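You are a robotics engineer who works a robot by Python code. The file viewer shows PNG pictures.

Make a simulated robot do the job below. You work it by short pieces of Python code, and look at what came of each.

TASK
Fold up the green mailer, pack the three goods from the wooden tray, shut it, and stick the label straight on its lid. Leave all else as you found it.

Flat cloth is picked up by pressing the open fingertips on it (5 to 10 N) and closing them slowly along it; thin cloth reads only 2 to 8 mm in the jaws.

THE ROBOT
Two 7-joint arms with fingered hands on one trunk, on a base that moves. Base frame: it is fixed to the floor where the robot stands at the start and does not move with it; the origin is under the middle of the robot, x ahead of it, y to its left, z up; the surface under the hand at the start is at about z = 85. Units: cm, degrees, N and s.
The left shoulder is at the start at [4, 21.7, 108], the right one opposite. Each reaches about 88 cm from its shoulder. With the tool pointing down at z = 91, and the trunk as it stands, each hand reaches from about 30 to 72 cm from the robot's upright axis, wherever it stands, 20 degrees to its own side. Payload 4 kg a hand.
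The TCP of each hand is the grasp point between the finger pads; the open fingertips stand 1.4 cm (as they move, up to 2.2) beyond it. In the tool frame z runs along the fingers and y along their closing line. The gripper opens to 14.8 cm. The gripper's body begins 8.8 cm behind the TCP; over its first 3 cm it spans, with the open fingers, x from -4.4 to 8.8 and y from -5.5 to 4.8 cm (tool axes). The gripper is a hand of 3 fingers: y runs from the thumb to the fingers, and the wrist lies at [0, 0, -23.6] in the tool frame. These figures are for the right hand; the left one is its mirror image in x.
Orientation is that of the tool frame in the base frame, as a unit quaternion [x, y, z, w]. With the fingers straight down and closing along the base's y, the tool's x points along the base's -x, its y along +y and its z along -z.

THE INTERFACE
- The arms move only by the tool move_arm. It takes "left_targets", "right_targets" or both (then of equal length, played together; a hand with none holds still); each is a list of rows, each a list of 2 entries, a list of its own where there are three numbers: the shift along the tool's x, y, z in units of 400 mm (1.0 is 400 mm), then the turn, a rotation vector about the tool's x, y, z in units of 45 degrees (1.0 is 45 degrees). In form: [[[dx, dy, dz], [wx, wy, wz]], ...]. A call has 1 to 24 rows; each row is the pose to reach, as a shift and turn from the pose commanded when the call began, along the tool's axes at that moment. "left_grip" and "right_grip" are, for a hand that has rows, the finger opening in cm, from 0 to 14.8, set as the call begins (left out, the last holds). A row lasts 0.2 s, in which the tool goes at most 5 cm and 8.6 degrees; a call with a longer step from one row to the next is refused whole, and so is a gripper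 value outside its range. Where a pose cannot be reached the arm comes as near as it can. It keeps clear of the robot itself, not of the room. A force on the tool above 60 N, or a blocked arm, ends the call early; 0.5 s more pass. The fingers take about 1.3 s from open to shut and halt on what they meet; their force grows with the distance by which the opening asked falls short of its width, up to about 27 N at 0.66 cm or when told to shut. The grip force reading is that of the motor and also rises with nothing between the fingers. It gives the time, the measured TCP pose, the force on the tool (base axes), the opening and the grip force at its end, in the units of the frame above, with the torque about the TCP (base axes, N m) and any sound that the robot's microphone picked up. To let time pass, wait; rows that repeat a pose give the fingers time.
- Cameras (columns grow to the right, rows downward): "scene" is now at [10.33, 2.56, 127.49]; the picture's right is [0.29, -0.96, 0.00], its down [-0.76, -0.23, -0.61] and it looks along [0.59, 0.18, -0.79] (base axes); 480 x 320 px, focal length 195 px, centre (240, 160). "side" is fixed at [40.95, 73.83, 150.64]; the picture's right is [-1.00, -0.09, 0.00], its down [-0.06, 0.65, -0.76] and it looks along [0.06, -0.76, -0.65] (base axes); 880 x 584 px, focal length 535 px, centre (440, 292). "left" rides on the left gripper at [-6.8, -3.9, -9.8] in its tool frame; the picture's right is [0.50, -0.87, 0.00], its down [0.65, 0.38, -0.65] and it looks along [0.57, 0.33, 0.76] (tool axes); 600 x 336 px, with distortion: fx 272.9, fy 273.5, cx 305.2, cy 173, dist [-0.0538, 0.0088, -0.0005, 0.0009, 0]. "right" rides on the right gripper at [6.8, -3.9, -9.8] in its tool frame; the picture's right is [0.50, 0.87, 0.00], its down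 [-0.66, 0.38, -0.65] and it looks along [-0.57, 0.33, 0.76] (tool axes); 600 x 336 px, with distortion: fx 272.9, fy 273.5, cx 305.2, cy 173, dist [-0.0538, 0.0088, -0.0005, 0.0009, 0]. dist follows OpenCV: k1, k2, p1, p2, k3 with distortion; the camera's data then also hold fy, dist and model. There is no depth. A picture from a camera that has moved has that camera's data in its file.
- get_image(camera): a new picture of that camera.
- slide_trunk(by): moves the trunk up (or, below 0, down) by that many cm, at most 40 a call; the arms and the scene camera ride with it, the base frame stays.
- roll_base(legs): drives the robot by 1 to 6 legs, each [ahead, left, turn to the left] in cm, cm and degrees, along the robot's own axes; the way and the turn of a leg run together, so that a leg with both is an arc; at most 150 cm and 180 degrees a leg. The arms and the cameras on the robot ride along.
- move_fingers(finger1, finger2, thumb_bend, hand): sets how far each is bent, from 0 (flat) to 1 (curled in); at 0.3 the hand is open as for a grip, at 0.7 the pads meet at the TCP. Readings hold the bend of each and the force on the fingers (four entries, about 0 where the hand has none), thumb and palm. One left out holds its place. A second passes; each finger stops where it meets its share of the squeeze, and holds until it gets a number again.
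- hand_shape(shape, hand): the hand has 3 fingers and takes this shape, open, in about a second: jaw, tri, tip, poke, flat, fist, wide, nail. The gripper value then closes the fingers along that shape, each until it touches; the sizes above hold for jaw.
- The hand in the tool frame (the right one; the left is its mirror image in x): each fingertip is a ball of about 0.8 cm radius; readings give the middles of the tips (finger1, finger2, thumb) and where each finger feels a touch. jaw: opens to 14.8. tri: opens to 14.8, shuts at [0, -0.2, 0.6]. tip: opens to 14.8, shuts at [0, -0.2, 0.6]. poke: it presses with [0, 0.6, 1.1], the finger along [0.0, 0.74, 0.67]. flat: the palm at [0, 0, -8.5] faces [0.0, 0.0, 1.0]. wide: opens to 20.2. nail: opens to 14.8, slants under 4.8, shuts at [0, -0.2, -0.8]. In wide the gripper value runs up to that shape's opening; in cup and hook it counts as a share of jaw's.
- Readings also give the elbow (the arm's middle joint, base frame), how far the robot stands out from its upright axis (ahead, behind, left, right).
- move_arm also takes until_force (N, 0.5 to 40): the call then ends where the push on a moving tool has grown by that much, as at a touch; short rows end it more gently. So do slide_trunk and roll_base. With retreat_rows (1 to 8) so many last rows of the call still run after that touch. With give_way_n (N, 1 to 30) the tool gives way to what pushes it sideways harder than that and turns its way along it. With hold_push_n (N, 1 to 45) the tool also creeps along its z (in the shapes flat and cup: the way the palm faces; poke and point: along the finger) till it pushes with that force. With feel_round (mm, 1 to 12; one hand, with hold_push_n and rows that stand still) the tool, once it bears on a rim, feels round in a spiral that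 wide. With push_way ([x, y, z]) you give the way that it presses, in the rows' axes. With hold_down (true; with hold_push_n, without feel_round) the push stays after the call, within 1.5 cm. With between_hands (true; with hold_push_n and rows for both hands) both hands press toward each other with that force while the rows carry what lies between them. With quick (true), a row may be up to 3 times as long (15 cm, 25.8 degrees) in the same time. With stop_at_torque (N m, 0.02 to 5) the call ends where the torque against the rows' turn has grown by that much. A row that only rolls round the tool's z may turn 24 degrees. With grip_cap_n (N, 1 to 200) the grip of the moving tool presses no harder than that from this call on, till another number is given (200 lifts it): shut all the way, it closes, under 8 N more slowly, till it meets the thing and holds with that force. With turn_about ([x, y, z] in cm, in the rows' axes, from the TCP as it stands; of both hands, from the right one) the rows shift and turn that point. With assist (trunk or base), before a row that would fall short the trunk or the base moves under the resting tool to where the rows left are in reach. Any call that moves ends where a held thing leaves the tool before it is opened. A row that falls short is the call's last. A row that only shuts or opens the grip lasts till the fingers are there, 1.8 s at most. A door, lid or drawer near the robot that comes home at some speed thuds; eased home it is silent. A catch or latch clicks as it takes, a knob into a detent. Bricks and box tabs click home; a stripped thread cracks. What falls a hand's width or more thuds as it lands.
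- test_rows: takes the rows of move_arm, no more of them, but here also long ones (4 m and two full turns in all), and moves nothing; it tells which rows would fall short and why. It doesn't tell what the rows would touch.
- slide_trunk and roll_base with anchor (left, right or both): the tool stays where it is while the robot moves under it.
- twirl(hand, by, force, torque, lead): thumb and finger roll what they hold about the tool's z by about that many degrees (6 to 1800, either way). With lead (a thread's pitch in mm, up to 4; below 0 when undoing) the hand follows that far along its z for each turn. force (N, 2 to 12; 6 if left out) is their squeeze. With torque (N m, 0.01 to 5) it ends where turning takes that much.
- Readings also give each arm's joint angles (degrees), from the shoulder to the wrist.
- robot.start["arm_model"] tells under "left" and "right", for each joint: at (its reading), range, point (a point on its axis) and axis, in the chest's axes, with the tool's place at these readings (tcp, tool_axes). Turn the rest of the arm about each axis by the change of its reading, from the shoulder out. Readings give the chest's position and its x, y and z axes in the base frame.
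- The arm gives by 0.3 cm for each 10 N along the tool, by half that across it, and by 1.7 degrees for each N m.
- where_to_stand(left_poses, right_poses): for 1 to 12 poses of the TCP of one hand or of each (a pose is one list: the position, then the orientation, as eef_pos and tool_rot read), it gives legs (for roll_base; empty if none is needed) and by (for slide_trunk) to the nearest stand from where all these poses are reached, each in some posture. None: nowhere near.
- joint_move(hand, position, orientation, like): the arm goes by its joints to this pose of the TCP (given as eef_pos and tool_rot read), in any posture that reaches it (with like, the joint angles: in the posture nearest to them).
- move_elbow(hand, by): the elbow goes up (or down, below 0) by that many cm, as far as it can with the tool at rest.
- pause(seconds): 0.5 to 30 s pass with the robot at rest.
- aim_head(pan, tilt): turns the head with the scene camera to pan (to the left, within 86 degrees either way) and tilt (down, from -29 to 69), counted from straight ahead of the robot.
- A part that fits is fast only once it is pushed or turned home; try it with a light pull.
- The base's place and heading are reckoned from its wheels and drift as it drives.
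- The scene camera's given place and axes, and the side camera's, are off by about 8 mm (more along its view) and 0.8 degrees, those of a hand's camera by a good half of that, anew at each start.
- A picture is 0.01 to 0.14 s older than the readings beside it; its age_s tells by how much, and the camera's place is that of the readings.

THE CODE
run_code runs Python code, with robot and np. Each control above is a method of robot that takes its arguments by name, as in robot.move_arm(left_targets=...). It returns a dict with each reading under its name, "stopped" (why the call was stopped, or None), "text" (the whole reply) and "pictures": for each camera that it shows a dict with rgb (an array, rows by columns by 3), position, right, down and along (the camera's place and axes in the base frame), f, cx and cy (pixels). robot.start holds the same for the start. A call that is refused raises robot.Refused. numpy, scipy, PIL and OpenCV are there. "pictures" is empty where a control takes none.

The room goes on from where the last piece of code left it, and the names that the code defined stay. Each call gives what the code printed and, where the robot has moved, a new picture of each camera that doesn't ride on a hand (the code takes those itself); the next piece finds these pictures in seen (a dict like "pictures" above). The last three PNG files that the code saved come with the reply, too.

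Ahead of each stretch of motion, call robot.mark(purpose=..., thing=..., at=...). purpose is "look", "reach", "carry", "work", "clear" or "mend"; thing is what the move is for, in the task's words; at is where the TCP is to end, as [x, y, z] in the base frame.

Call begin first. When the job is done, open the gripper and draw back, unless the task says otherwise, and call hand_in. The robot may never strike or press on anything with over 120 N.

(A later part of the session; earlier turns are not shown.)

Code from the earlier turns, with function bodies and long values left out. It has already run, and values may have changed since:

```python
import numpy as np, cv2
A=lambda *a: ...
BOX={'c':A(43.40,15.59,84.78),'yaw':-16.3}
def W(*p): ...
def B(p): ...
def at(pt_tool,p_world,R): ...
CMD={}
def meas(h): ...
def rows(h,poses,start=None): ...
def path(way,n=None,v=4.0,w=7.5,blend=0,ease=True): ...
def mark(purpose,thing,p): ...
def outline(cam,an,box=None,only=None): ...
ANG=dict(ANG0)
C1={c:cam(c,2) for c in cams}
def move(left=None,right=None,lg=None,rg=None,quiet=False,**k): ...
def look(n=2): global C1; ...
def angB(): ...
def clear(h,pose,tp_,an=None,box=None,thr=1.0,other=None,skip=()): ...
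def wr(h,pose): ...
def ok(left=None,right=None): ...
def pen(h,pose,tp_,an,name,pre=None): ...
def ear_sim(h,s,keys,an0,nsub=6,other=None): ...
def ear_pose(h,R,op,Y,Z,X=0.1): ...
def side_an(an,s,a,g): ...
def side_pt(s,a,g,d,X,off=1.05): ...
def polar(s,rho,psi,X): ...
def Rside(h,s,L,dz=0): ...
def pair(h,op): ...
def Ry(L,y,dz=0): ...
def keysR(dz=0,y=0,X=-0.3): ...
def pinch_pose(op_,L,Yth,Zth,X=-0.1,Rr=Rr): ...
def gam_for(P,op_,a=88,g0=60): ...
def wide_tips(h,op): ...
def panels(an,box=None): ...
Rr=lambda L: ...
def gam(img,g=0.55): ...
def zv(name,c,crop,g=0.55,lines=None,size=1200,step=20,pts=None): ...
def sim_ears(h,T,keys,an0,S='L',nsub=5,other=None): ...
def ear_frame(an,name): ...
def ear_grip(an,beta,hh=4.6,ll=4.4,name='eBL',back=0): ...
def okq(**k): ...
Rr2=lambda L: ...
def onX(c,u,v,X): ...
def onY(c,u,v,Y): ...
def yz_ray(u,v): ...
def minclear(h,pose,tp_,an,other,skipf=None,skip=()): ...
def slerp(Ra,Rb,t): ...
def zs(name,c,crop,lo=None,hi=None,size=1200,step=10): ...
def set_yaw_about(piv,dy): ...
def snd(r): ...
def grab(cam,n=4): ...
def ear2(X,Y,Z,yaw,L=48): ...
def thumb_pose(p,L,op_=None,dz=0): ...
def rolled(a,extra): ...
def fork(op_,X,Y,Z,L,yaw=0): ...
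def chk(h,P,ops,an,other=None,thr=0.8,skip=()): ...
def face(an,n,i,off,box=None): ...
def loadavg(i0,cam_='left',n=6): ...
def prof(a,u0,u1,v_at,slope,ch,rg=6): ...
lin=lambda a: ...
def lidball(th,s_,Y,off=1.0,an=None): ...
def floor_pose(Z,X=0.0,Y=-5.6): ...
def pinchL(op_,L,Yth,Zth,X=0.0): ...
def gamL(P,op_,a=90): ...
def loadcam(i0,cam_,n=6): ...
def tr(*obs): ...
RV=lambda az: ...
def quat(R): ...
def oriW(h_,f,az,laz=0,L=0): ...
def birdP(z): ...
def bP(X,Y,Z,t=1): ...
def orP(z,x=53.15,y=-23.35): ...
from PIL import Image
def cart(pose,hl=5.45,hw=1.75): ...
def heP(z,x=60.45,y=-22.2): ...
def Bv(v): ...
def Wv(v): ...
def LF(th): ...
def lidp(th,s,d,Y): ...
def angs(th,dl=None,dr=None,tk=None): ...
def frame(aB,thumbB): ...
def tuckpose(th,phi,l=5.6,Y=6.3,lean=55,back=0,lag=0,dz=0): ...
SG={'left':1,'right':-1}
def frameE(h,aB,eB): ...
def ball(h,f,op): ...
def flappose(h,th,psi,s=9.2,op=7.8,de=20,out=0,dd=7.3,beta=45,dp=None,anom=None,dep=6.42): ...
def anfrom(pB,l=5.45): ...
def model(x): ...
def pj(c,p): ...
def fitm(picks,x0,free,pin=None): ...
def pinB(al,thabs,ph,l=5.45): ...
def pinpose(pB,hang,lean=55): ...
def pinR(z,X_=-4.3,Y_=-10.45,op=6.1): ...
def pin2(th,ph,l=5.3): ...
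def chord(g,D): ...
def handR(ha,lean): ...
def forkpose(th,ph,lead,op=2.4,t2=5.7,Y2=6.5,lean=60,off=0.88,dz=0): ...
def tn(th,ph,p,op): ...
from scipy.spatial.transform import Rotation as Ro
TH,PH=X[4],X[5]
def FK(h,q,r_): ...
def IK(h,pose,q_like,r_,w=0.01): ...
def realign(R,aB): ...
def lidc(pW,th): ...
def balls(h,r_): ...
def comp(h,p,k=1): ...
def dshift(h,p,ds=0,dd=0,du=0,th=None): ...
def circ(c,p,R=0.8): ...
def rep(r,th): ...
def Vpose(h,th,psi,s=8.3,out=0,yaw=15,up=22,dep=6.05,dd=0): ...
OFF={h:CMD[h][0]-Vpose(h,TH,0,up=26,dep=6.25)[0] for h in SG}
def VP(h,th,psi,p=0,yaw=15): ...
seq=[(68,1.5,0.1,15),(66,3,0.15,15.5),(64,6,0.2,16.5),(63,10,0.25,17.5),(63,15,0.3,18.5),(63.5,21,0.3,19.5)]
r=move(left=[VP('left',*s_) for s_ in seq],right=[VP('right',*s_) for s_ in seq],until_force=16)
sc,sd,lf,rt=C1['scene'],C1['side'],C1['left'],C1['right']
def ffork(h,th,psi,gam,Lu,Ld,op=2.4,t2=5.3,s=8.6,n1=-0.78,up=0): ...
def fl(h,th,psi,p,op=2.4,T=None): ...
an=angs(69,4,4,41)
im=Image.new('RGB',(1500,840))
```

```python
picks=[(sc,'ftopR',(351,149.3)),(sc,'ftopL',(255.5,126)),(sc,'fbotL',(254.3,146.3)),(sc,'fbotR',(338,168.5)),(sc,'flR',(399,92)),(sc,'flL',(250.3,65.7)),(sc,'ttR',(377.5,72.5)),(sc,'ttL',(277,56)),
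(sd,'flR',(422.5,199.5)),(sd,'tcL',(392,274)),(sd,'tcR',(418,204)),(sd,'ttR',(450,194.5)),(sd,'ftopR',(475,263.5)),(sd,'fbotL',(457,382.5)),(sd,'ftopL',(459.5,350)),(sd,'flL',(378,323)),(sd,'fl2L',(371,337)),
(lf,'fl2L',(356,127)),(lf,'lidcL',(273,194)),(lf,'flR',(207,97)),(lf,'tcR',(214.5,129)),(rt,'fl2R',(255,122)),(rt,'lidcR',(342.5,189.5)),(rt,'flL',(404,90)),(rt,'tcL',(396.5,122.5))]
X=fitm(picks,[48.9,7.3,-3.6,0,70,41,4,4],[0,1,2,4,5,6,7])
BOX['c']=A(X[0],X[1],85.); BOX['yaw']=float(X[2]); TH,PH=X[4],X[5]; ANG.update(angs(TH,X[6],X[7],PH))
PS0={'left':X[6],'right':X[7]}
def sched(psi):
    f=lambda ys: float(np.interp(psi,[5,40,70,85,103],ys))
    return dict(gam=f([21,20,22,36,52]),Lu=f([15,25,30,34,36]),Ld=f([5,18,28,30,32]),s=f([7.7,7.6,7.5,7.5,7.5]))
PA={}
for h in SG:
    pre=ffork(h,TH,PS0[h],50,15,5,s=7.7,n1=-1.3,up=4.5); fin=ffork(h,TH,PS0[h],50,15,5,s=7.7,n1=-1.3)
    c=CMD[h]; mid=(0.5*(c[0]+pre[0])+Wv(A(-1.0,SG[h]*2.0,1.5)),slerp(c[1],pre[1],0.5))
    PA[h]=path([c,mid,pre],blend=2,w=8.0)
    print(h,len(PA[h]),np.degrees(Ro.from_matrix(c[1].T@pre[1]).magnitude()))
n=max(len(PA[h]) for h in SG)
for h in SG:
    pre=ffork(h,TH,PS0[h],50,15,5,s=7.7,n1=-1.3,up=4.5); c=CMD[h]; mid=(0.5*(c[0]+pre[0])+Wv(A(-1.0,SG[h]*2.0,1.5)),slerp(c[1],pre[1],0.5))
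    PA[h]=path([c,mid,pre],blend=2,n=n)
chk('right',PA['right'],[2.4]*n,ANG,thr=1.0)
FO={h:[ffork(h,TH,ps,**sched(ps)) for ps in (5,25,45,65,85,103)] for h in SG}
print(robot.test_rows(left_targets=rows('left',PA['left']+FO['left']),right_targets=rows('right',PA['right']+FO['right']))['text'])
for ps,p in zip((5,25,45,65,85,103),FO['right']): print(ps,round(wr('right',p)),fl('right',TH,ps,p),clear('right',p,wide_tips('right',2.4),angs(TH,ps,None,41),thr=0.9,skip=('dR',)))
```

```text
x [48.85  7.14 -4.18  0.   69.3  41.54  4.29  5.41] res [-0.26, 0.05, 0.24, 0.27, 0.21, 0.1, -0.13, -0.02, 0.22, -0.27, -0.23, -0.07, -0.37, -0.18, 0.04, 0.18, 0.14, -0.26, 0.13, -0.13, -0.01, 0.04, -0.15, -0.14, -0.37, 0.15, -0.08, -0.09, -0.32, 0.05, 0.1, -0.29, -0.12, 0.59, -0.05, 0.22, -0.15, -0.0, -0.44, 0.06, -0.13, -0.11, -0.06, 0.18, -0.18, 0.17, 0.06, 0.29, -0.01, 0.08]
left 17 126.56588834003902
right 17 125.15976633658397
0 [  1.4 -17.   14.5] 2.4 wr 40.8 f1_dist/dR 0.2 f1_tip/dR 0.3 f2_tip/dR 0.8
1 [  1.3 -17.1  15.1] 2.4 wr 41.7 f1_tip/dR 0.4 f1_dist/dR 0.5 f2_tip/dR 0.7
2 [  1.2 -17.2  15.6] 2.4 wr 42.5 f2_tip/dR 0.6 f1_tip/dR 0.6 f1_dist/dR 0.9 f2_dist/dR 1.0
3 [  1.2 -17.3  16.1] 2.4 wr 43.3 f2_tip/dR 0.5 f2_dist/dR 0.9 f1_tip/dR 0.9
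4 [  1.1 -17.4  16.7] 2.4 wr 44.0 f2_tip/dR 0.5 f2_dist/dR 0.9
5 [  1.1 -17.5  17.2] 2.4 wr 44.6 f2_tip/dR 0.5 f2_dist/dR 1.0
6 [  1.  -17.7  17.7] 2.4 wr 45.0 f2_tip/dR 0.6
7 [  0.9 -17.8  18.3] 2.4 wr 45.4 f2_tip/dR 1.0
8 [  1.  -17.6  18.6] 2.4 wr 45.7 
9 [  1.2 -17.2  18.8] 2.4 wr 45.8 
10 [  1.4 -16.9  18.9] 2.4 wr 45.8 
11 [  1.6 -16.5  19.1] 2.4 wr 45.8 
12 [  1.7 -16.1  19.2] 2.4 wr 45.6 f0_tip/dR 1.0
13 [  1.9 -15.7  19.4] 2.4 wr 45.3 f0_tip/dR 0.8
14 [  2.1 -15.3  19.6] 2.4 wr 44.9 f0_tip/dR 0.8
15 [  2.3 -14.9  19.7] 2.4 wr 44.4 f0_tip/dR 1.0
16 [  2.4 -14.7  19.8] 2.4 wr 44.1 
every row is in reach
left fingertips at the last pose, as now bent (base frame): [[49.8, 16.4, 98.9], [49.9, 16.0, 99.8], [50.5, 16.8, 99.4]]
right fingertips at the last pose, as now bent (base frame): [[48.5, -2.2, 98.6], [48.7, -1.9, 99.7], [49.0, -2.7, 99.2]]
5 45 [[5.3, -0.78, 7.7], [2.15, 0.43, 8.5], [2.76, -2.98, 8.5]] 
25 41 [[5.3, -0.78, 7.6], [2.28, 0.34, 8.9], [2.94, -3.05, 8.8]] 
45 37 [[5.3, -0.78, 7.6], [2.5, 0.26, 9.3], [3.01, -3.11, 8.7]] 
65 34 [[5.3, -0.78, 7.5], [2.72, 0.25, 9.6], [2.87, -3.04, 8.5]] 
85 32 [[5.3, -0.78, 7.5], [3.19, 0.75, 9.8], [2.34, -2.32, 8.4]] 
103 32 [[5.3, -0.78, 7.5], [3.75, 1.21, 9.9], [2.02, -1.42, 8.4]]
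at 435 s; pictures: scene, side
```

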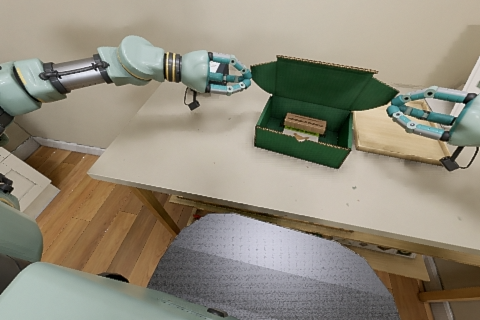

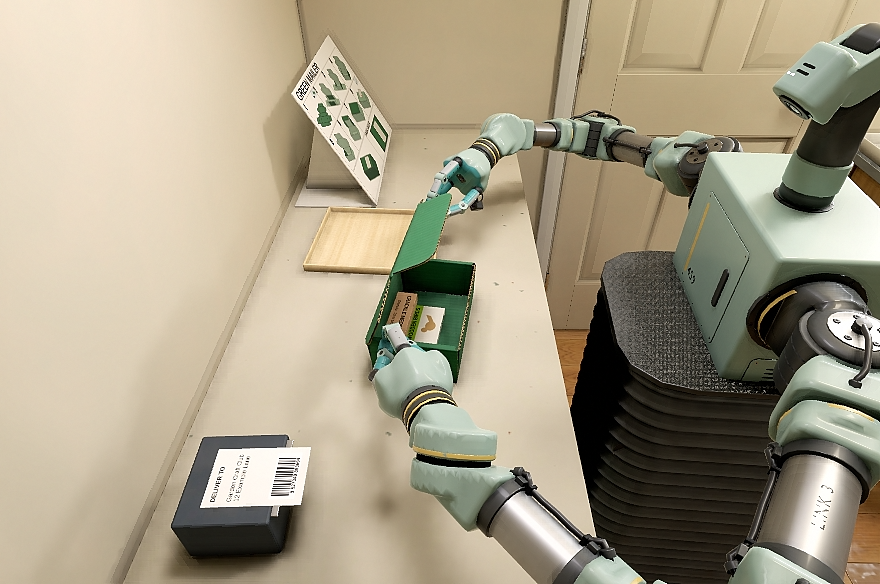

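```python
for h in SG:
    pre=ffork(h,TH,PS0[h],50,15,5,s=7.7,n1=-1.3,up=4.5); c=CMD[h]
    m0=(c[0]+Wv(A(-0.5,SG[h]*1.5,1.0)),slerp(c[1],pre[1],0.12)); mid=(0.5*(c[0]+pre[0])+Wv(A(-0.8,SG[h]*2.2,2.2)),slerp(c[1],pre[1],0.55))
    PA[h]=path([c,m0,mid,pre],blend=1.5,n=17)+[ffork(h,TH,PS0[h],50,15,5,s=7.7,n1=-1.3,up=u_) for u_ in (3.2,1.6,0.4,0)]
print(ok(PA['left'],PA['right']),max(np.degrees(Ro.from_matrix(a[1].T@b[1]).magnitude()) for a,b in zip(PA['left'][:-1],PA['left'][1:])))
for p in PA['right']:
    c_=clear('right',p,wide_tips('right',2.4),ANG,thr=0.6)
    if c_: print(B(p[0]).round(1),c_)
mark('mend','dust flaps of the mailer',PA['left'][-1][0])
r=move(left=PA['left'],right=PA['right'],lg=2.4,rg=2.4)
for h in SG: print(h,fl(h,TH,PS0[h],meas(h),T=r[h+'_fingertips']))
look(2)
zv('/tmp/a_side.png',C1['side'],(335,170,505,390),0.6,step=10,lines=outline(C1['side'],ANG,only=['lid','tuck','dL','dR','F']))
zv('/tmp/a_scene.png',C1['scene'],(220,20,430,180),0.7,step=10,lines=outline(C1['scene'],ANG))
def hands2(an,cropL=(150,20,450,280),cropR=(150,20,450,280),only=('dL','dR','lid')):
    im=Image.new('RGB',(1210,530))
    zv('/tmp/t1.png',C1['left'],cropL,0.6,step=50,size=600,lines=outline(C1['left'],an,only=list(only)) if an else None); zv('/tmp/t2.png',C1['right'],cropR,0.6,step=50,size=600,lines=outline(C1['right'],an,only=list(only)) if an else None)
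    im.paste(Image.open('/tmp/t1.png'),(0,0)); im.paste(Image.open('/tmp/t2.png'),(610,0))
    import os; os.remove('/tmp/t1.png'); os.remove('/tmp/t2.png'); return im
im=hands2(ANG)
zv('/tmp/a_side.png',C1['side'],(335,170,505,390),0.6,step=10,lines=outline(C1['side'],ANG,only=['lid','tuck','dL','dR','F']))
zv('/tmp/a_scene.png',C1['scene'],(220,20,430,180),0.7,step=10,lines=outline(C1['scene'],ANG)); im.save('/tmp/a_hands.png')
```

```text
OK 7.861235300623574
[  1.3 -17.3  14.5] f1_dist/dR 0.4 f1_tip/dR 0.4
[  2.9 -14.4  18.7] f0_tip/dR 0.3 f0_dist/dR 0.5 f1_tip/dR 0.6
[  3.6 -14.   17.3] f0_tip/dR 0.2 f0_dist/dR 0.3 f1_tip/dR 0.5
[  4.1 -13.7  16.2] f0_tip/dR 0.3 f1_tip/dR 0.4 f0_dist/dR 0.4
[  4.3 -13.6  15.9] f0_tip/dR 0.3 f1_tip/dR 0.4 f0_dist/dR 0.4
t 439.4 stopped: None
  left tcpB [ 4.19 13.44 15.91] F_B [ 0.21 -0.18  0.  ] open 2.53 gf 0.1 ff [0.0, 0.0, 0.0, 0.0, 0.1, 0.0] q [119.1, 36.3, -105.2, 100.4, -101.1, 73.1, -7.6]
     tipsB [[5.08, 15.11, 15.18], [2.58, 12.8, 14.69], [5.54, 11.95, 16.4]]
  right tcpB [  4.3  -13.43  15.83] F_B [-0.35  0.68  0.1 ] open 2.34 gf 0.1 ff [0.1, 0.0, 0.1, 0.1, 0.0, 0.1] q [102.5, 43.0, -79.2, 107.5, -124.2, 98.9, -6.5]
     tipsB [[5.18, -15.16, 15.0], [2.74, -12.68, 14.62], [5.74, -12.05, 16.2]]
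  + left joints allow a turn about the tool's z of : [160.0, -210.0]
  + right joints allow a turn about the tool's z of : [210.0, -170.0]
   left err [-0.15 -0.12 -0.  ] 0.1 elbow [28.12, 50.18, 121.29]
   right err [ 0.02  0.13 -0.06] 0.2 elbow [28.36, -35.08, 113.57]
left [[5.15, -1.14, 7.8], [3.03, 1.54, 8.2], [1.93, -1.75, 8.8]]
right [[5.17, -1.26, 7.6], [2.93, 1.38, 8.1], [1.99, -1.92, 8.5]]
at 439 s; pictures: scene, side, a_side.png, a_scene.png, a_hands.png
```

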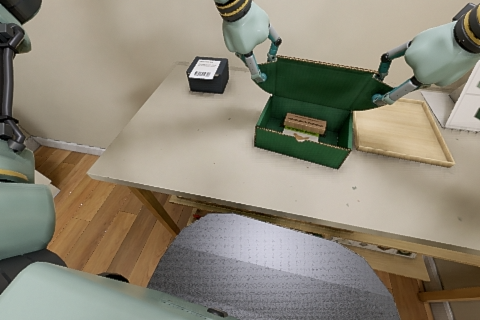

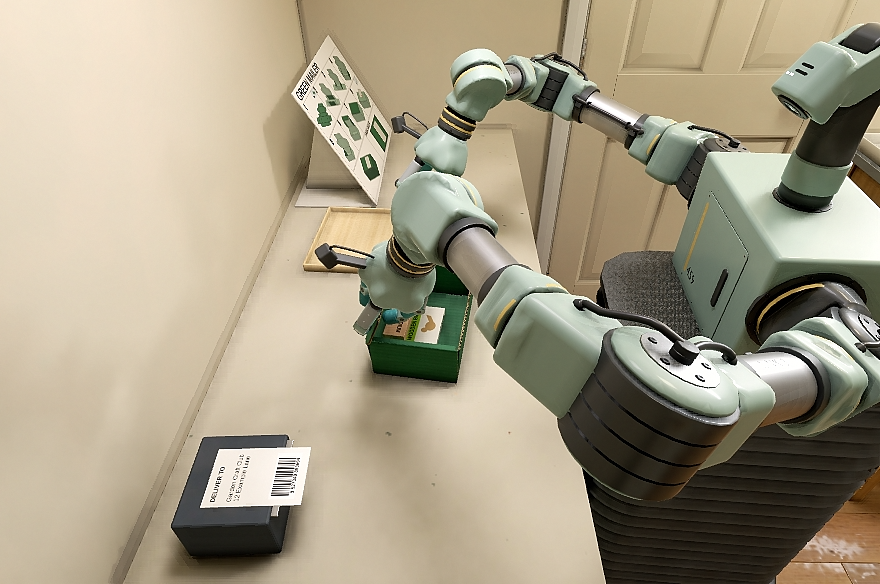

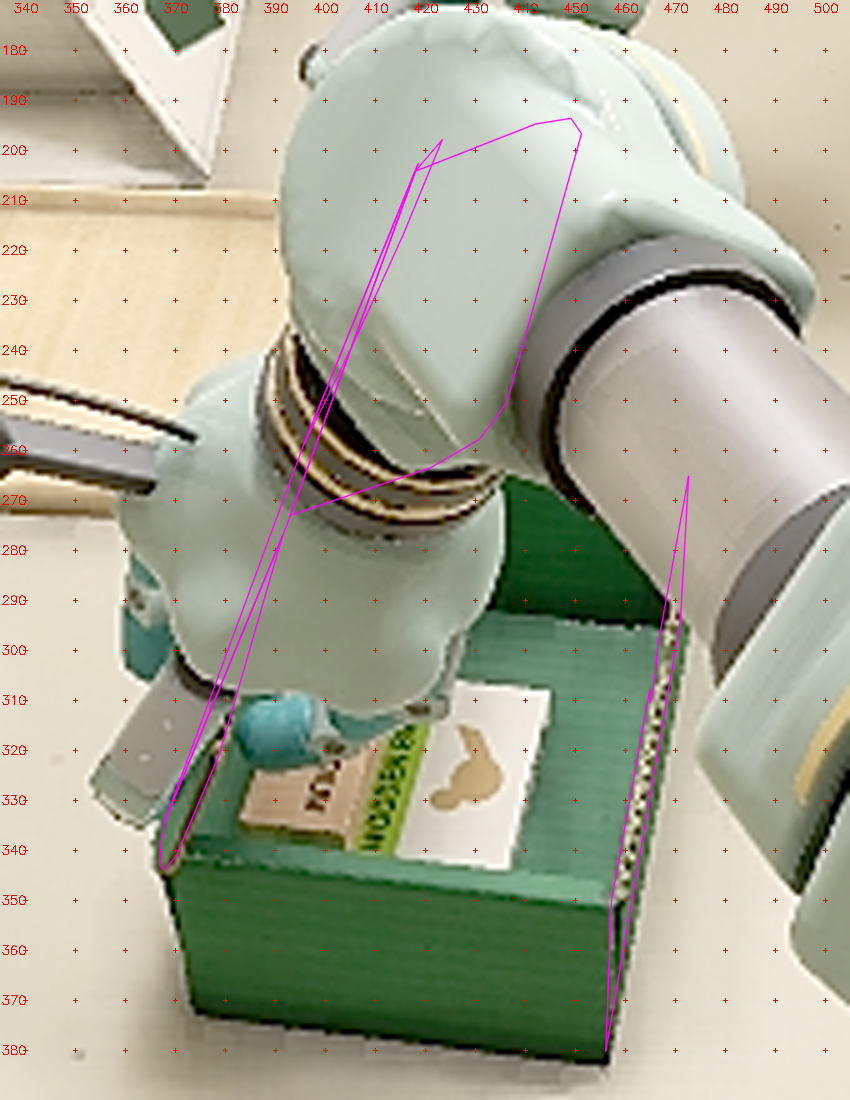

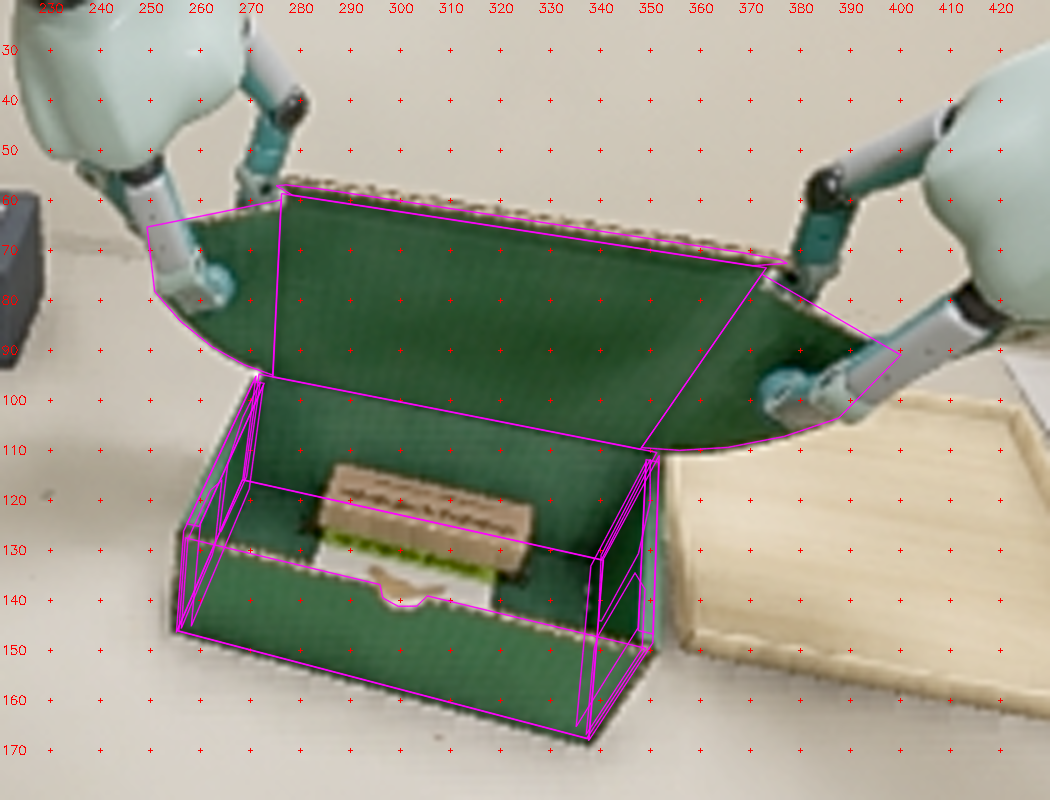

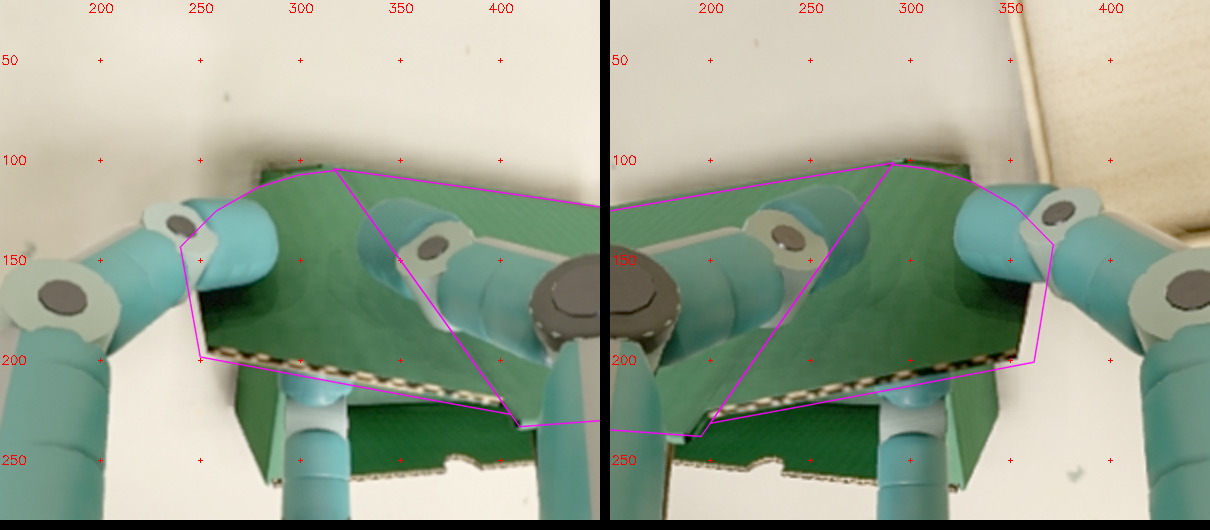

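```python
def FP(h,ps,th=None,**k):
    d=sched(ps); d.update(k); return ffork(h,TH if th is None else th,ps,**d)
PF={}
for h in SG:
    PF[h]=[FP(h,5,gam=42,n1=-1.1),FP(h,5,gam=34,n1=-0.95),FP(h,6,gam=27,n1=-0.75),FP(h,10,gam=23,n1=-0.6)]+[FP(h,ps,n1=-0.55) for ps in (16,23,30,37,44)]
print([round(np.degrees(Ro.from_matrix(a[1].T@b[1]).magnitude()),1) for a,b in zip([CMD['left']]+PF['left'][:-1],PF['left'])],ok(PF['left'],PF['right']))
mark('work','dust flaps of the mailer',FP('left',103)[0])
r=move(left=PF['left'],right=PF['right'],until_force=12)
for h in SG: print(h,fl(h,TH,44,meas(h),T=r[h+'_fingertips']),r[h+'_moment'])
look(2); an=angs(TH,44,44)
im=hands2(an)
zv('/tmp/a_side.png',C1['side'],(335,170,505,390),0.6,step=10,lines=outline(C1['side'],an,only=['lid','tuck','dL','dR','F']))
zv('/tmp/a_scene.png',C1['scene'],(220,20,430,180),0.7,step=10,lines=outline(C1['scene'],an)); im.save('/tmp/a_hands.png')
```

```text
[np.float64(8.9), np.float64(8.1), np.float64(8.0), np.float64(8.2), np.float64(8.8), np.float64(7.9), np.float64(7.7), np.float64(7.5), np.float64(6.8)] OK
Traceback (most recent call last):
  File "code333", line 8, in <module>
    r=move(left=PF['left'],right=PF['right'],until_force=12)
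Refused: row 5 steps farther than a row can; nothing moved
at 439 s; pictures: scene, side
```

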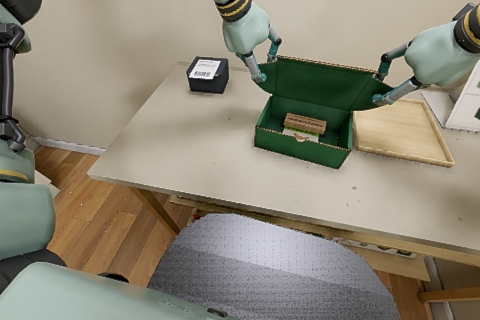

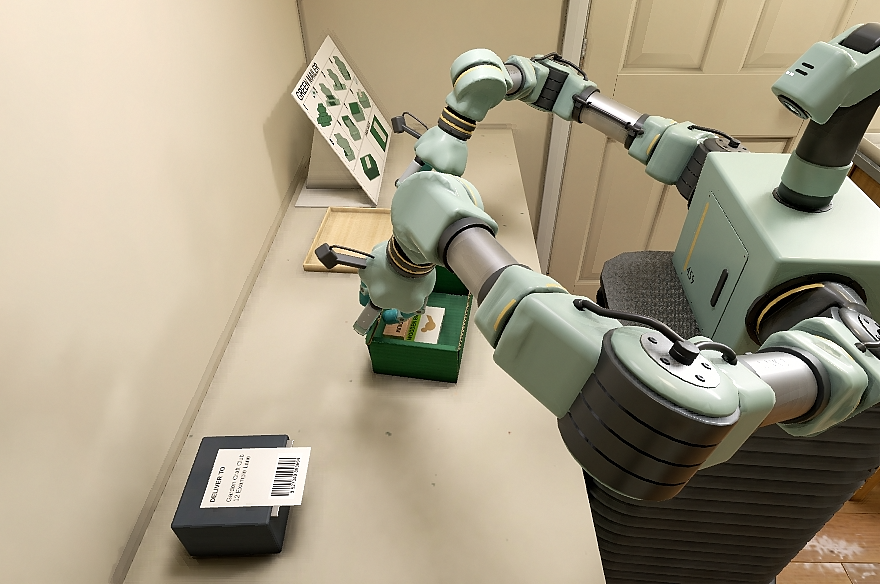

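```python
import inspect
P={}
for h in SG:
    P[h]=[FP(h,5,gam=43,n1=-1.1), FP(h,5,gam=36,n1=-0.95), FP(h,6,gam=29,n1=-0.8), FP(h,9,gam=24.5,n1=-0.6)]+[FP(h,ps,n1=-0.55) for ps in (14,20,26,32,38,44)]
from scipy.spatial.transform import Rotation as Rot_
def steps(h,PP):
    pr=CMD[h]; o=[]
    for p in PP:
        o.append((round(float(np.linalg.norm(p[0]-pr[0])),2),round(float(np.degrees(Rot_.from_matrix(pr[1].T@p[1]).magnitude())),1))); pr=p
    return o
for h in SG: print(h,steps(h,P[h]))
print(ok(P['left'],P['right']))
if all(s[1]<8.55 for h in SG for s in steps(h,P[h])):
    r=move(P['left'],P['right'],until_force=12)
    for h in SG: print(h, fl(h,TH,44,meas(h),T=r[h+'_fingertips']))
    print(r['text'])
    look()
    hands2(angs(TH,44,44,PH)).save('/tmp/h.png')
```

```text
left [(0.06, 7.9), (0.1, 7.1), (0.04, 8.0), (0.25, 7.6), (0.27, 9.1), (0.4, 6.8), (0.4, 6.7), (0.4, 6.6), (0.4, 6.4), (0.41, 5.7)]
right [(0.1, 6.7), (0.1, 7.1), (0.04, 8.0), (0.25, 7.6), (0.27, 9.1), (0.4, 6.8), (0.4, 6.7), (0.4, 6.6), (0.4, 6.4), (0.41, 5.7)]
OK
at 439 s; pictures: scene, side
```

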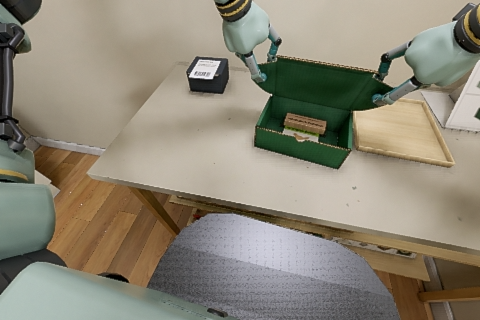

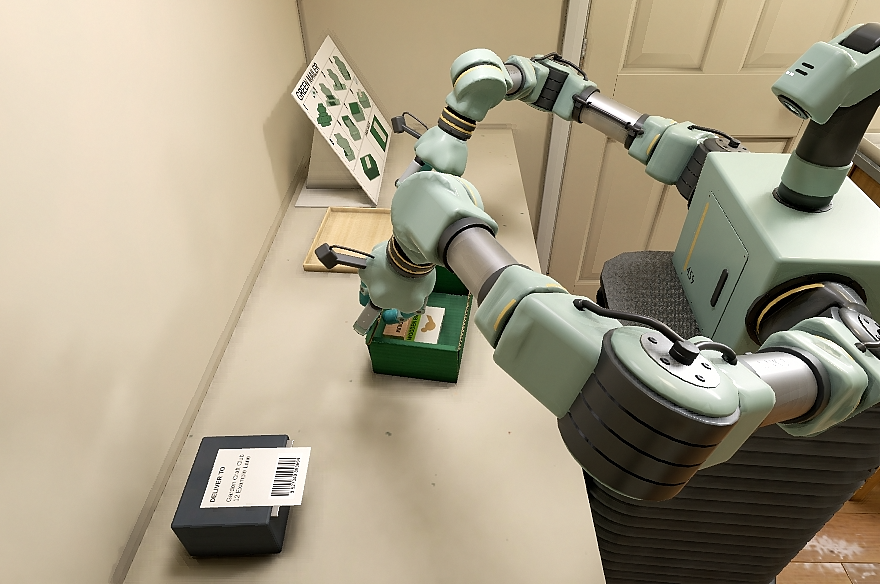

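```python
for h in SG:
    P[h]=[FP(h,5,gam=43,n1=-1.1), FP(h,5,gam=36,n1=-0.95), FP(h,6,gam=29,n1=-0.8), FP(h,9,gam=24.5,n1=-0.6), FP(h,13.5,gam=22.5,n1=-0.55)]+[FP(h,ps,n1=-0.55) for ps in (19,25,31.5,38,44)]
for h in SG: print(h,steps(h,P[h]))
if all(s[1]<8.55 for h in SG for s in steps(h,P[h])):
    r=move(P['left'],P['right'],until_force=12)
    for h in SG: print(h, fl(h,TH,44,meas(h),T=r[h+'_fingertips']))
    print(r['text'])
    look()
    hands2(angs(TH,44,44,PH)).save('/tmp/h.png')
```

```text
left [(0.06, 7.9), (0.1, 7.1), (0.04, 8.0), (0.25, 7.6), (0.29, 6.9), (0.32, 7.8), (0.4, 6.7), (0.43, 7.1), (0.43, 7.0), (0.41, 5.7)]
right [(0.1, 6.7), (0.1, 7.1), (0.04, 8.0), (0.25, 7.6), (0.29, 6.9), (0.32, 7.8), (0.4, 6.7), (0.43, 7.1), (0.43, 7.0), (0.41, 5.7)]
t 442.3 stopped: None
  left tcpB [ 2.04 13.26 15.44] F_B [-0.17  2.29  3.6 ] open 2.51 gf 0.1 ff [7.6, 4.9, 0.0, 0.0, 0.1, 0.1] q [109.6, 47.9, -95.3, 117.3, -117.7, 63.0, 76.8]
     tipsB [[1.55, 14.07, 13.68], [1.76, 10.97, 15.56], [3.94, 13.93, 15.89]]
  right tcpB [  2.03 -13.62  15.36] F_B [ 1.38 -1.    2.  ] open 2.33 gf 0.1 ff [8.2, 5.2, 0.0, 0.1, 0.0, 0.1] q [83.8, 49.9, -59.5, 124.3, -138.1, 94.9, 68.1]
     tipsB [[1.68, -14.45, 13.83], [1.82, -11.23, 15.57], [3.91, -14.29, 15.66]]
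  + left_touch : [[-2.31, 1.73, -0.13], [1.72, 0.64, 0.6], None]
  + right_touch : [[1.99, 1.41, -0.08], [-1.8, 0.68, 0.69], None]
  + left joints allow a turn about the tool's z of : [270.0, -140.0]
  + right joints allow a turn about the tool's z of : [130.0, -280.0]
   left err [-0.02 -0.17  0.05] 0.3 elbow [25.59, 56.19, 115.32]
   right err [-0.03 -0.19 -0.03] 0.5 elbow [25.98, -38.86, 105.6]
left [[5.11, -0.69, 7.6], [2.29, 0.84, 9.3], [2.92, -2.77, 8.9]]
right [[5.27, -1.08, 7.7], [2.43, 0.62, 9.3], [3.25, -2.94, 8.7]]
t: 442.3
left_eef_pos: [51.85, 20.22, 100.44]
left_tool_rot: [0.738, -0.553, 0.387, 0.016]
left_ft_force: [0.0, 2.3, 3.6]
left_moment: [0.26, 0.0, -0.18]
left_opening: 2.51
left_gripper_force: 0.1
left_shape: wide
left_bend: [0.65, 0.62, 0.63]
left_finger forces: [7.6, 4.9, 0.0, 0.0, 0.1, 0.1]
left_fingertips: [[-1.75, 0.74, 0.62], [1.85, 1.2, 0.69], [0.01, -2.0, 0.52]]
left_touch: [[-2.31, 1.73, -0.13], [1.72, 0.64, 0.6], -]
left_joint angles: [109.6, 47.9, -95.3, 117.3, -117.7, 63.0, 76.8]
left_elbow: [25.59, 56.19, 115.32]
right_eef_pos: [49.88, -6.59, 100.36]
right_tool_rot: [-0.496, 0.776, -0.015, 0.388]
right_ft_force: [1.3, -1.1, 2.0]
right_moment: [-0.27, 0.04, 0.16]
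right_opening: 2.33
right_gripper_force: 0.1
right_shape: wide
right_bend: [0.65, 0.62, 0.64]
right_finger forces: [8.2, 5.2, 0.0, 0.1, 0.0, 0.1]
right_fingertips: [[1.61, 0.53, 0.53], [-2.0, 1.16, 0.7], [0.07, -1.92, 0.63]]
right_touch: [[1.99, 1.41, -0.08], [-1.8, 0.68, 0.69], -]
right_joint angles: [83.8, 49.9, -59.5, 124.3, -138.1, 94.9, 68.1]
right_elbow: [25.98, -38.86, 105.6]
left joints allow a turn about the tool's z of: [270.0, -140.0]
right joints allow a turn about the tool's z of: [130.0, -280.0]
trunk travel left (down, up): [-23.6, 26.9]
robot x, y, heading: [-3.53, 9.35, -0.5]
stands out: [58.9, 27.6, 53.4, 55.4]
chest position: [-3.19, 9.19, 106.52]
chest axes: [[1.0, -0.0031, -0.0039], [0.0031, 1.0, 0.0001], [0.0039, -0.0001, 1.0]]
head pan, tilt: [16.7, 52.0]
at 442 s; pictures: scene, side, h.png
```

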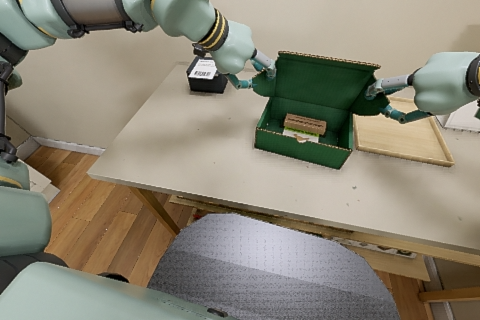

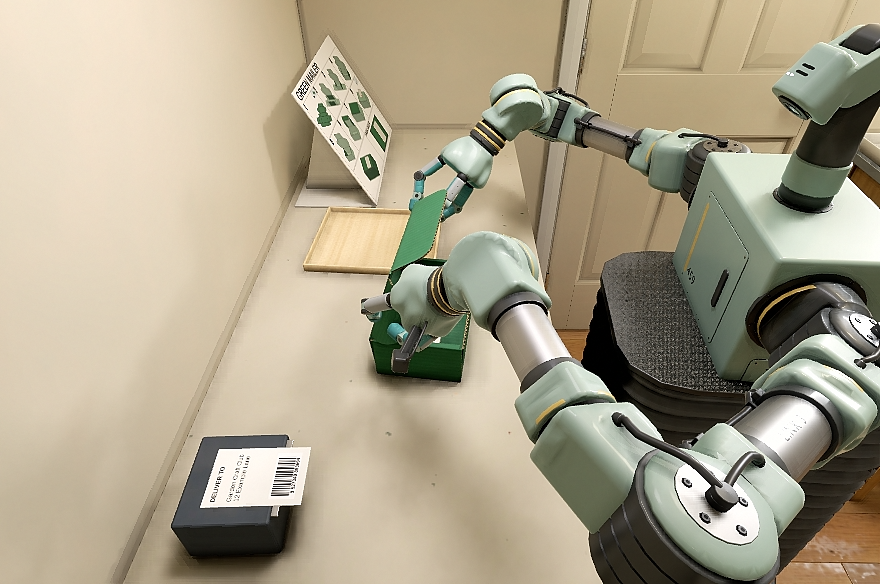

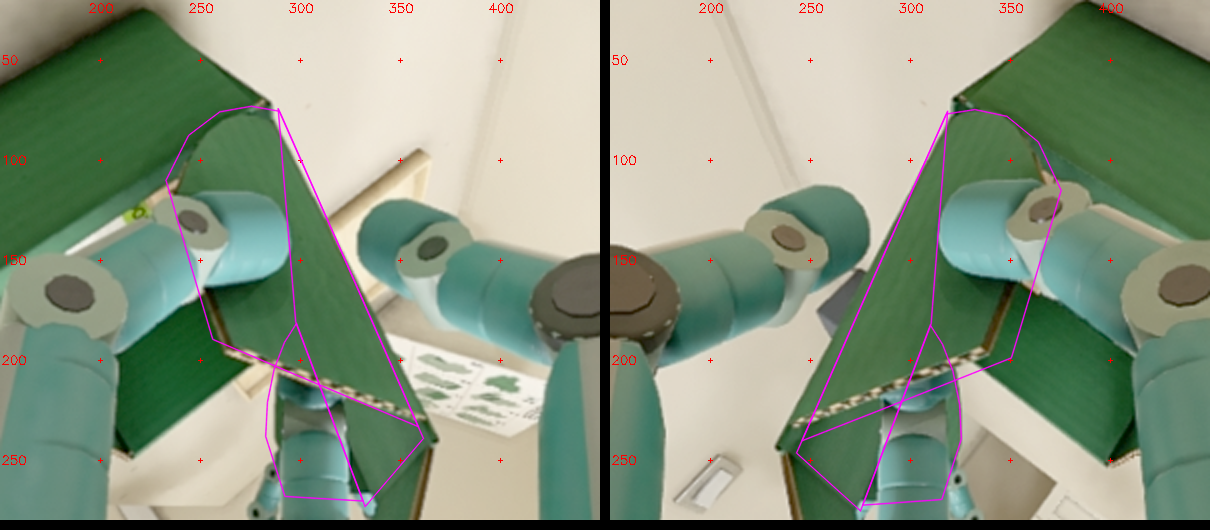

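```python
for h in SG:
    P[h]=[FP(h,ps,n1=-0.5) for ps in (50,56,62,67,72)]
for h in SG: print(h,steps(h,P[h]))
print(ok(P['left'],P['right']))
if all(s[1]<8.55 for h in SG for s in steps(h,P[h])):
    r=move(P['left'],P['right'],until_force=12)
    for h in SG: print(h, fl(h,TH,72,meas(h),T=r[h+'_fingertips']))
    look()
    hands2(angs(TH,72,72,PH)).save('/tmp/h.png')
```

```text
left [(0.46, 5.3), (0.41, 5.2), (0.41, 5.0), (0.34, 4.0), (0.38, 2.6)]
right [(0.46, 5.3), (0.41, 5.2), (0.41, 5.0), (0.34, 4.0), (0.38, 2.6)]
OK
t 444.2 stopped: None
  left tcpB [ 0.73 12.11 15.1 ] F_B [0.58 1.65 5.4 ] open 2.6 gf 0.1 ff [12.0, 10.0, 0.1, 0.1, 0.0, 0.0] q [101.6, 50.7, -89.9, 126.3, -134.5, 61.2, 109.4]
     tipsB [[-0.12, 12.02, 13.4], [1.0, 9.96, 15.9], [2.41, 13.31, 15.23]]
  right tcpB [  0.54 -12.2   14.9 ] F_B [-0.8  -2.77  6.2 ] open 2.34 gf 0.1 ff [12.9, 10.8, 0.0, 0.0, 0.1, 0.0] q [74.0, 49.8, -52.7, 133.1, -149.0, 93.2, 94.1]
     tipsB [[-0.28, -12.13, 13.12], [0.89, -10.02, 15.7], [2.22, -13.32, 14.87]]
  + left_touch : [[-1.41, 1.41, 1.26], [1.65, 0.74, 0.57], None]
  + right_touch : [[1.46, 1.46, 1.34], [-1.76, 0.83, 0.44], None]
  + left joints allow a turn about the tool's z of : [340.0, -110.0]
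  + right joints allow a turn about the tool's z of : [100.0, -340.0]
   left err [ 0.02 -0.01  0.31] 0.7 elbow [25.23, 57.47, 112.14]
   right err [-0.17 -0.08  0.11] 0.4 elbow [25.18, -38.84, 101.65]
left [[5.12, -0.54, 8.0], [2.65, 0.82, 9.9], [2.65, -2.7, 8.8]]
right [[5.39, -0.57, 7.8], [2.83, 0.81, 9.8], [2.94, -2.62, 8.5]]
at 444 s; pictures: scene, side, h.png
```

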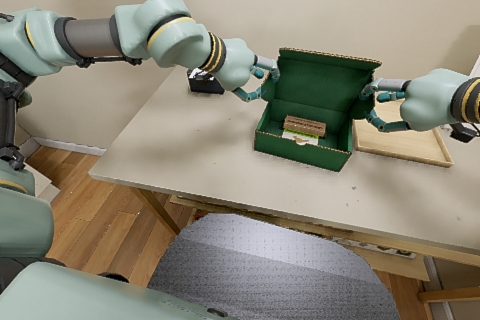

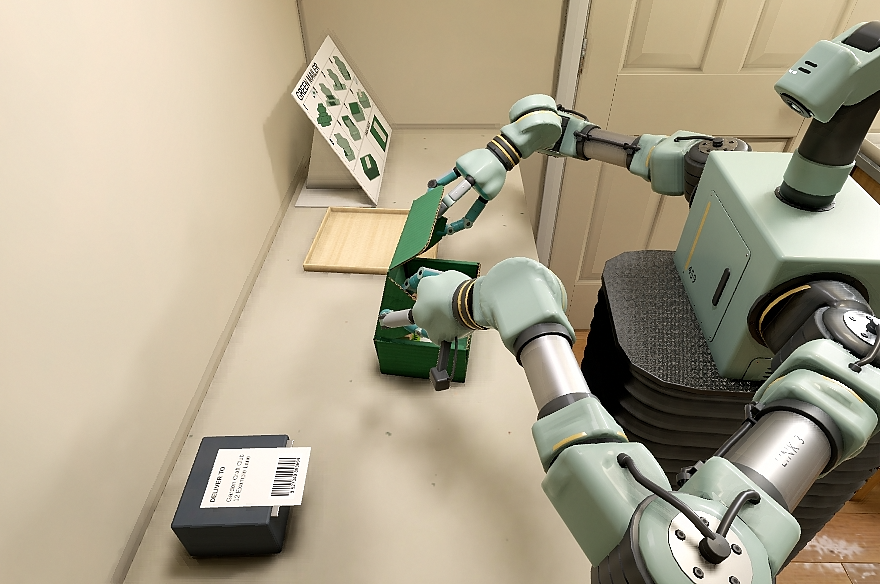

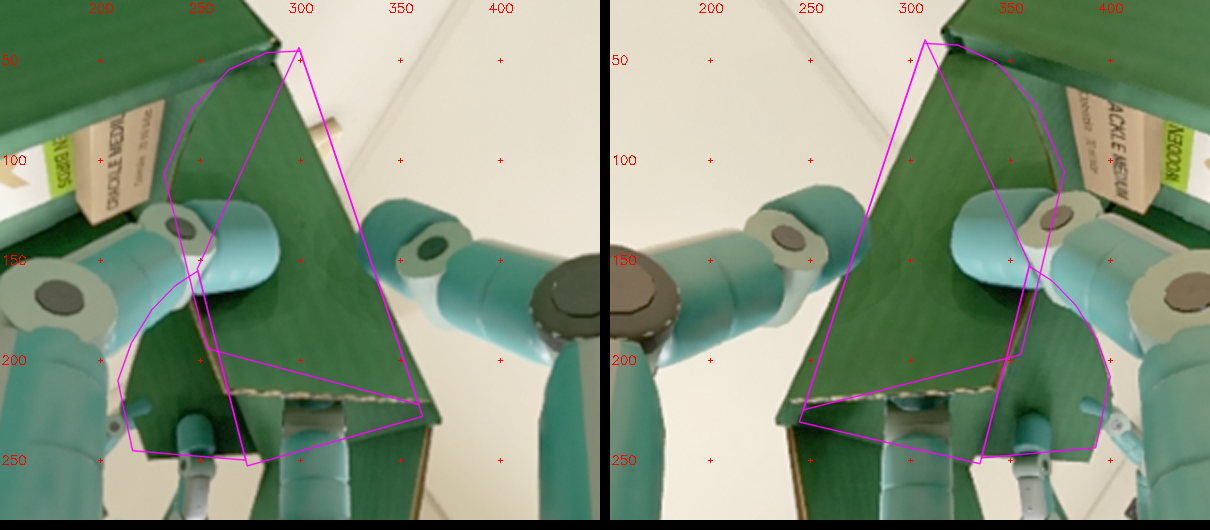

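```python
an=angs(TH,70,70,PH)
zv('/tmp/a.png',C1['scene'],(240,35,400,185),1,step=10,size=900,lines=outline(C1['scene'],an))
zv('/tmp/b.png',C1['side'],(350,170,510,395),1,step=20,size=900,lines=outline(C1['side'],an))
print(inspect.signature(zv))
```

```text
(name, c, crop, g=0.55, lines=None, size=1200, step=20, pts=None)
at 444 s; pictures: a.png, b.png
```

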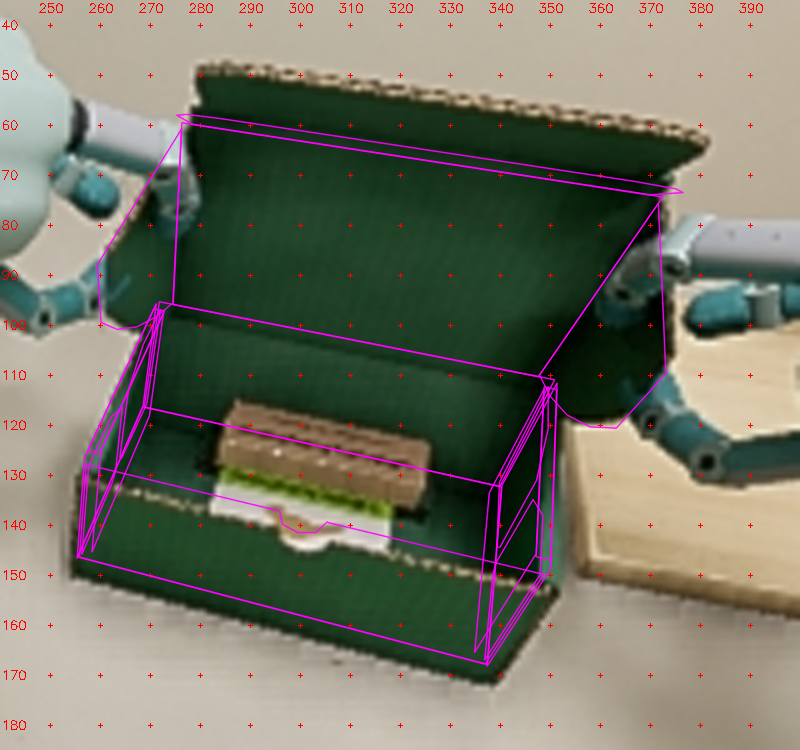

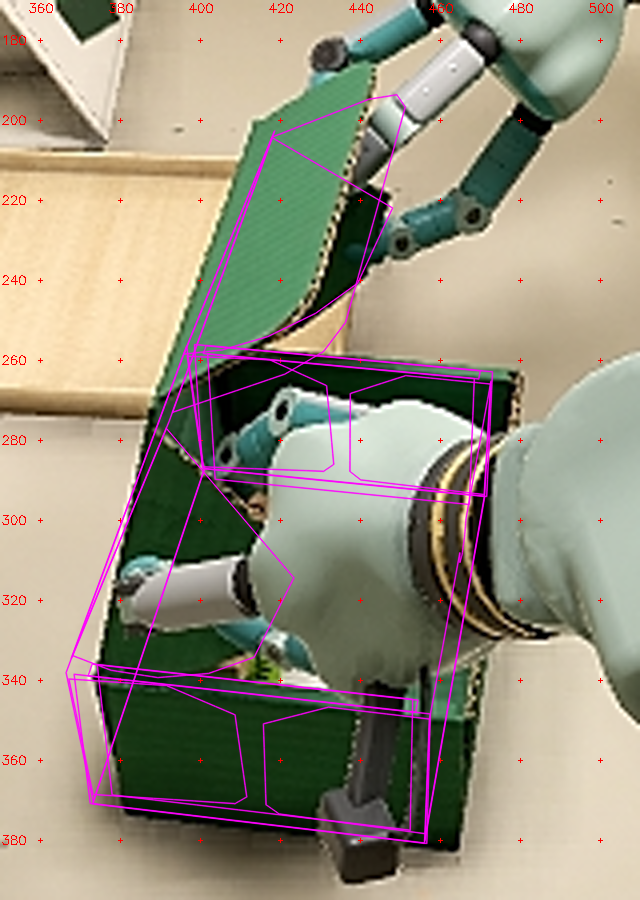

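```python
S=C1['scene']; D=C1['side']
picks=[(S,'ftopL',(255.6,129.4)),(S,'ftopR',(352,153)),(S,'fbotL',(254,149.8)),(S,'fbotR',(338.4,172.2)),(S,'lidcL',(278,56.6)),(S,'lidcR',(374.4,71)),(S,'ttL',(279.4,48.2)),(S,'ttR',(381.4,62.4)),
(D,'fbotL',(465,382.5)),(D,'bbotL',(380,373)),(D,'btopL',(374.2,340.8)),(D,'ftopL',(469,349.5)),(D,'ftopR',(480.5,262.5)),(D,'lidcR',(413.2,200.5)),(D,'ttR',(443.7,186))]
x=fitm(picks,[48.85,7.14,-4.18,0,TH,PH,70,70],[0,1,2,3,4,5])
x=fitm(picks,[48.85,7.14,-4.18,0,TH,PH,70,70],[0,1,2,4,5])
print(ANG)
```

```text
x [47.45  7.09 -3.9   1.36 75.86 39.94 70.   70.  ] res [0.04, 0.17, -0.26, -0.02, 0.07, 0.09, -0.06, 0.03, -0.08, -0.06, -0.0, -0.09, 0.17, 0.08, -0.34, -0.01, 0.12, -0.29, 0.15, -0.03, 0.21, -0.13, -0.45, -0.1, -0.17, 0.07, 0.36, -0.2, -0.18, -0.13]
x [47.67  7.03 -3.53  0.   76.88 39.6  70.   70.  ] res [0.11, 0.45, -0.31, 0.15, 0.18, 0.22, -0.08, 0.01, -0.09, -0.01, 0.01, -0.1, 0.2, 0.13, -0.28, -0.01, -0.03, -0.16, -0.0, -0.05, 0.23, -0.13, -0.43, 0.07, -0.29, 0.26, 0.32, -0.2, -0.2, -0.15]
{'F': 89.5, 'Bk': 86.5, 'eFL': 90, 'eFR': 90, 'eBL': 90, 'eBR': 90, 'oL': 90, 'sL': 88, 'iL': 92, 'oR': 90, 'sR': 90, 'iR': 90, 'lid': np.float64(24.201943396363603), 'dL': np.float64(4.287267986793492), 'dR': np.float64(5.4087862822810076), 'tuck': np.float64(41.53967495477222), 'roll': 0}
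at 444 s; pictures: none, as the robot has not moved
```

```python
BOX['c']=A(47.6,7.05,85); BOX['yaw']=-3.8; TH=76.3; PH=40
for h in SG:
    for ps in (66,70,74): print(h,ps, fl(h,TH,ps,meas(h),T=r[h+'_fingertips']))
    print(' cmd', fl(h,TH,70,CMD[h]))
an=angs(TH,70,70,PH)
hands2(an).save('/tmp/h.png')
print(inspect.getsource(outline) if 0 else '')
```

```text
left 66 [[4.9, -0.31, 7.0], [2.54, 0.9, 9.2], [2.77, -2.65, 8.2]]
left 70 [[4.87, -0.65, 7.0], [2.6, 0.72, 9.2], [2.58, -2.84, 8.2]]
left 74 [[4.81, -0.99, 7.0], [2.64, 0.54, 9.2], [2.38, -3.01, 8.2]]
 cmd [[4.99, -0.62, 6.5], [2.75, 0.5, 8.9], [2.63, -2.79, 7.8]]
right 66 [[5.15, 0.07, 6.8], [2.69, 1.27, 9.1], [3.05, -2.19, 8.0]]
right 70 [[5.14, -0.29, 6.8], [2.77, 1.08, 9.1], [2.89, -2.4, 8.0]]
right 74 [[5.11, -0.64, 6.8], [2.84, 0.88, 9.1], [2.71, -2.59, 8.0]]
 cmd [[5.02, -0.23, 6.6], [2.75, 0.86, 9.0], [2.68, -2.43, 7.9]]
at 444 s; pictures: h.png
```

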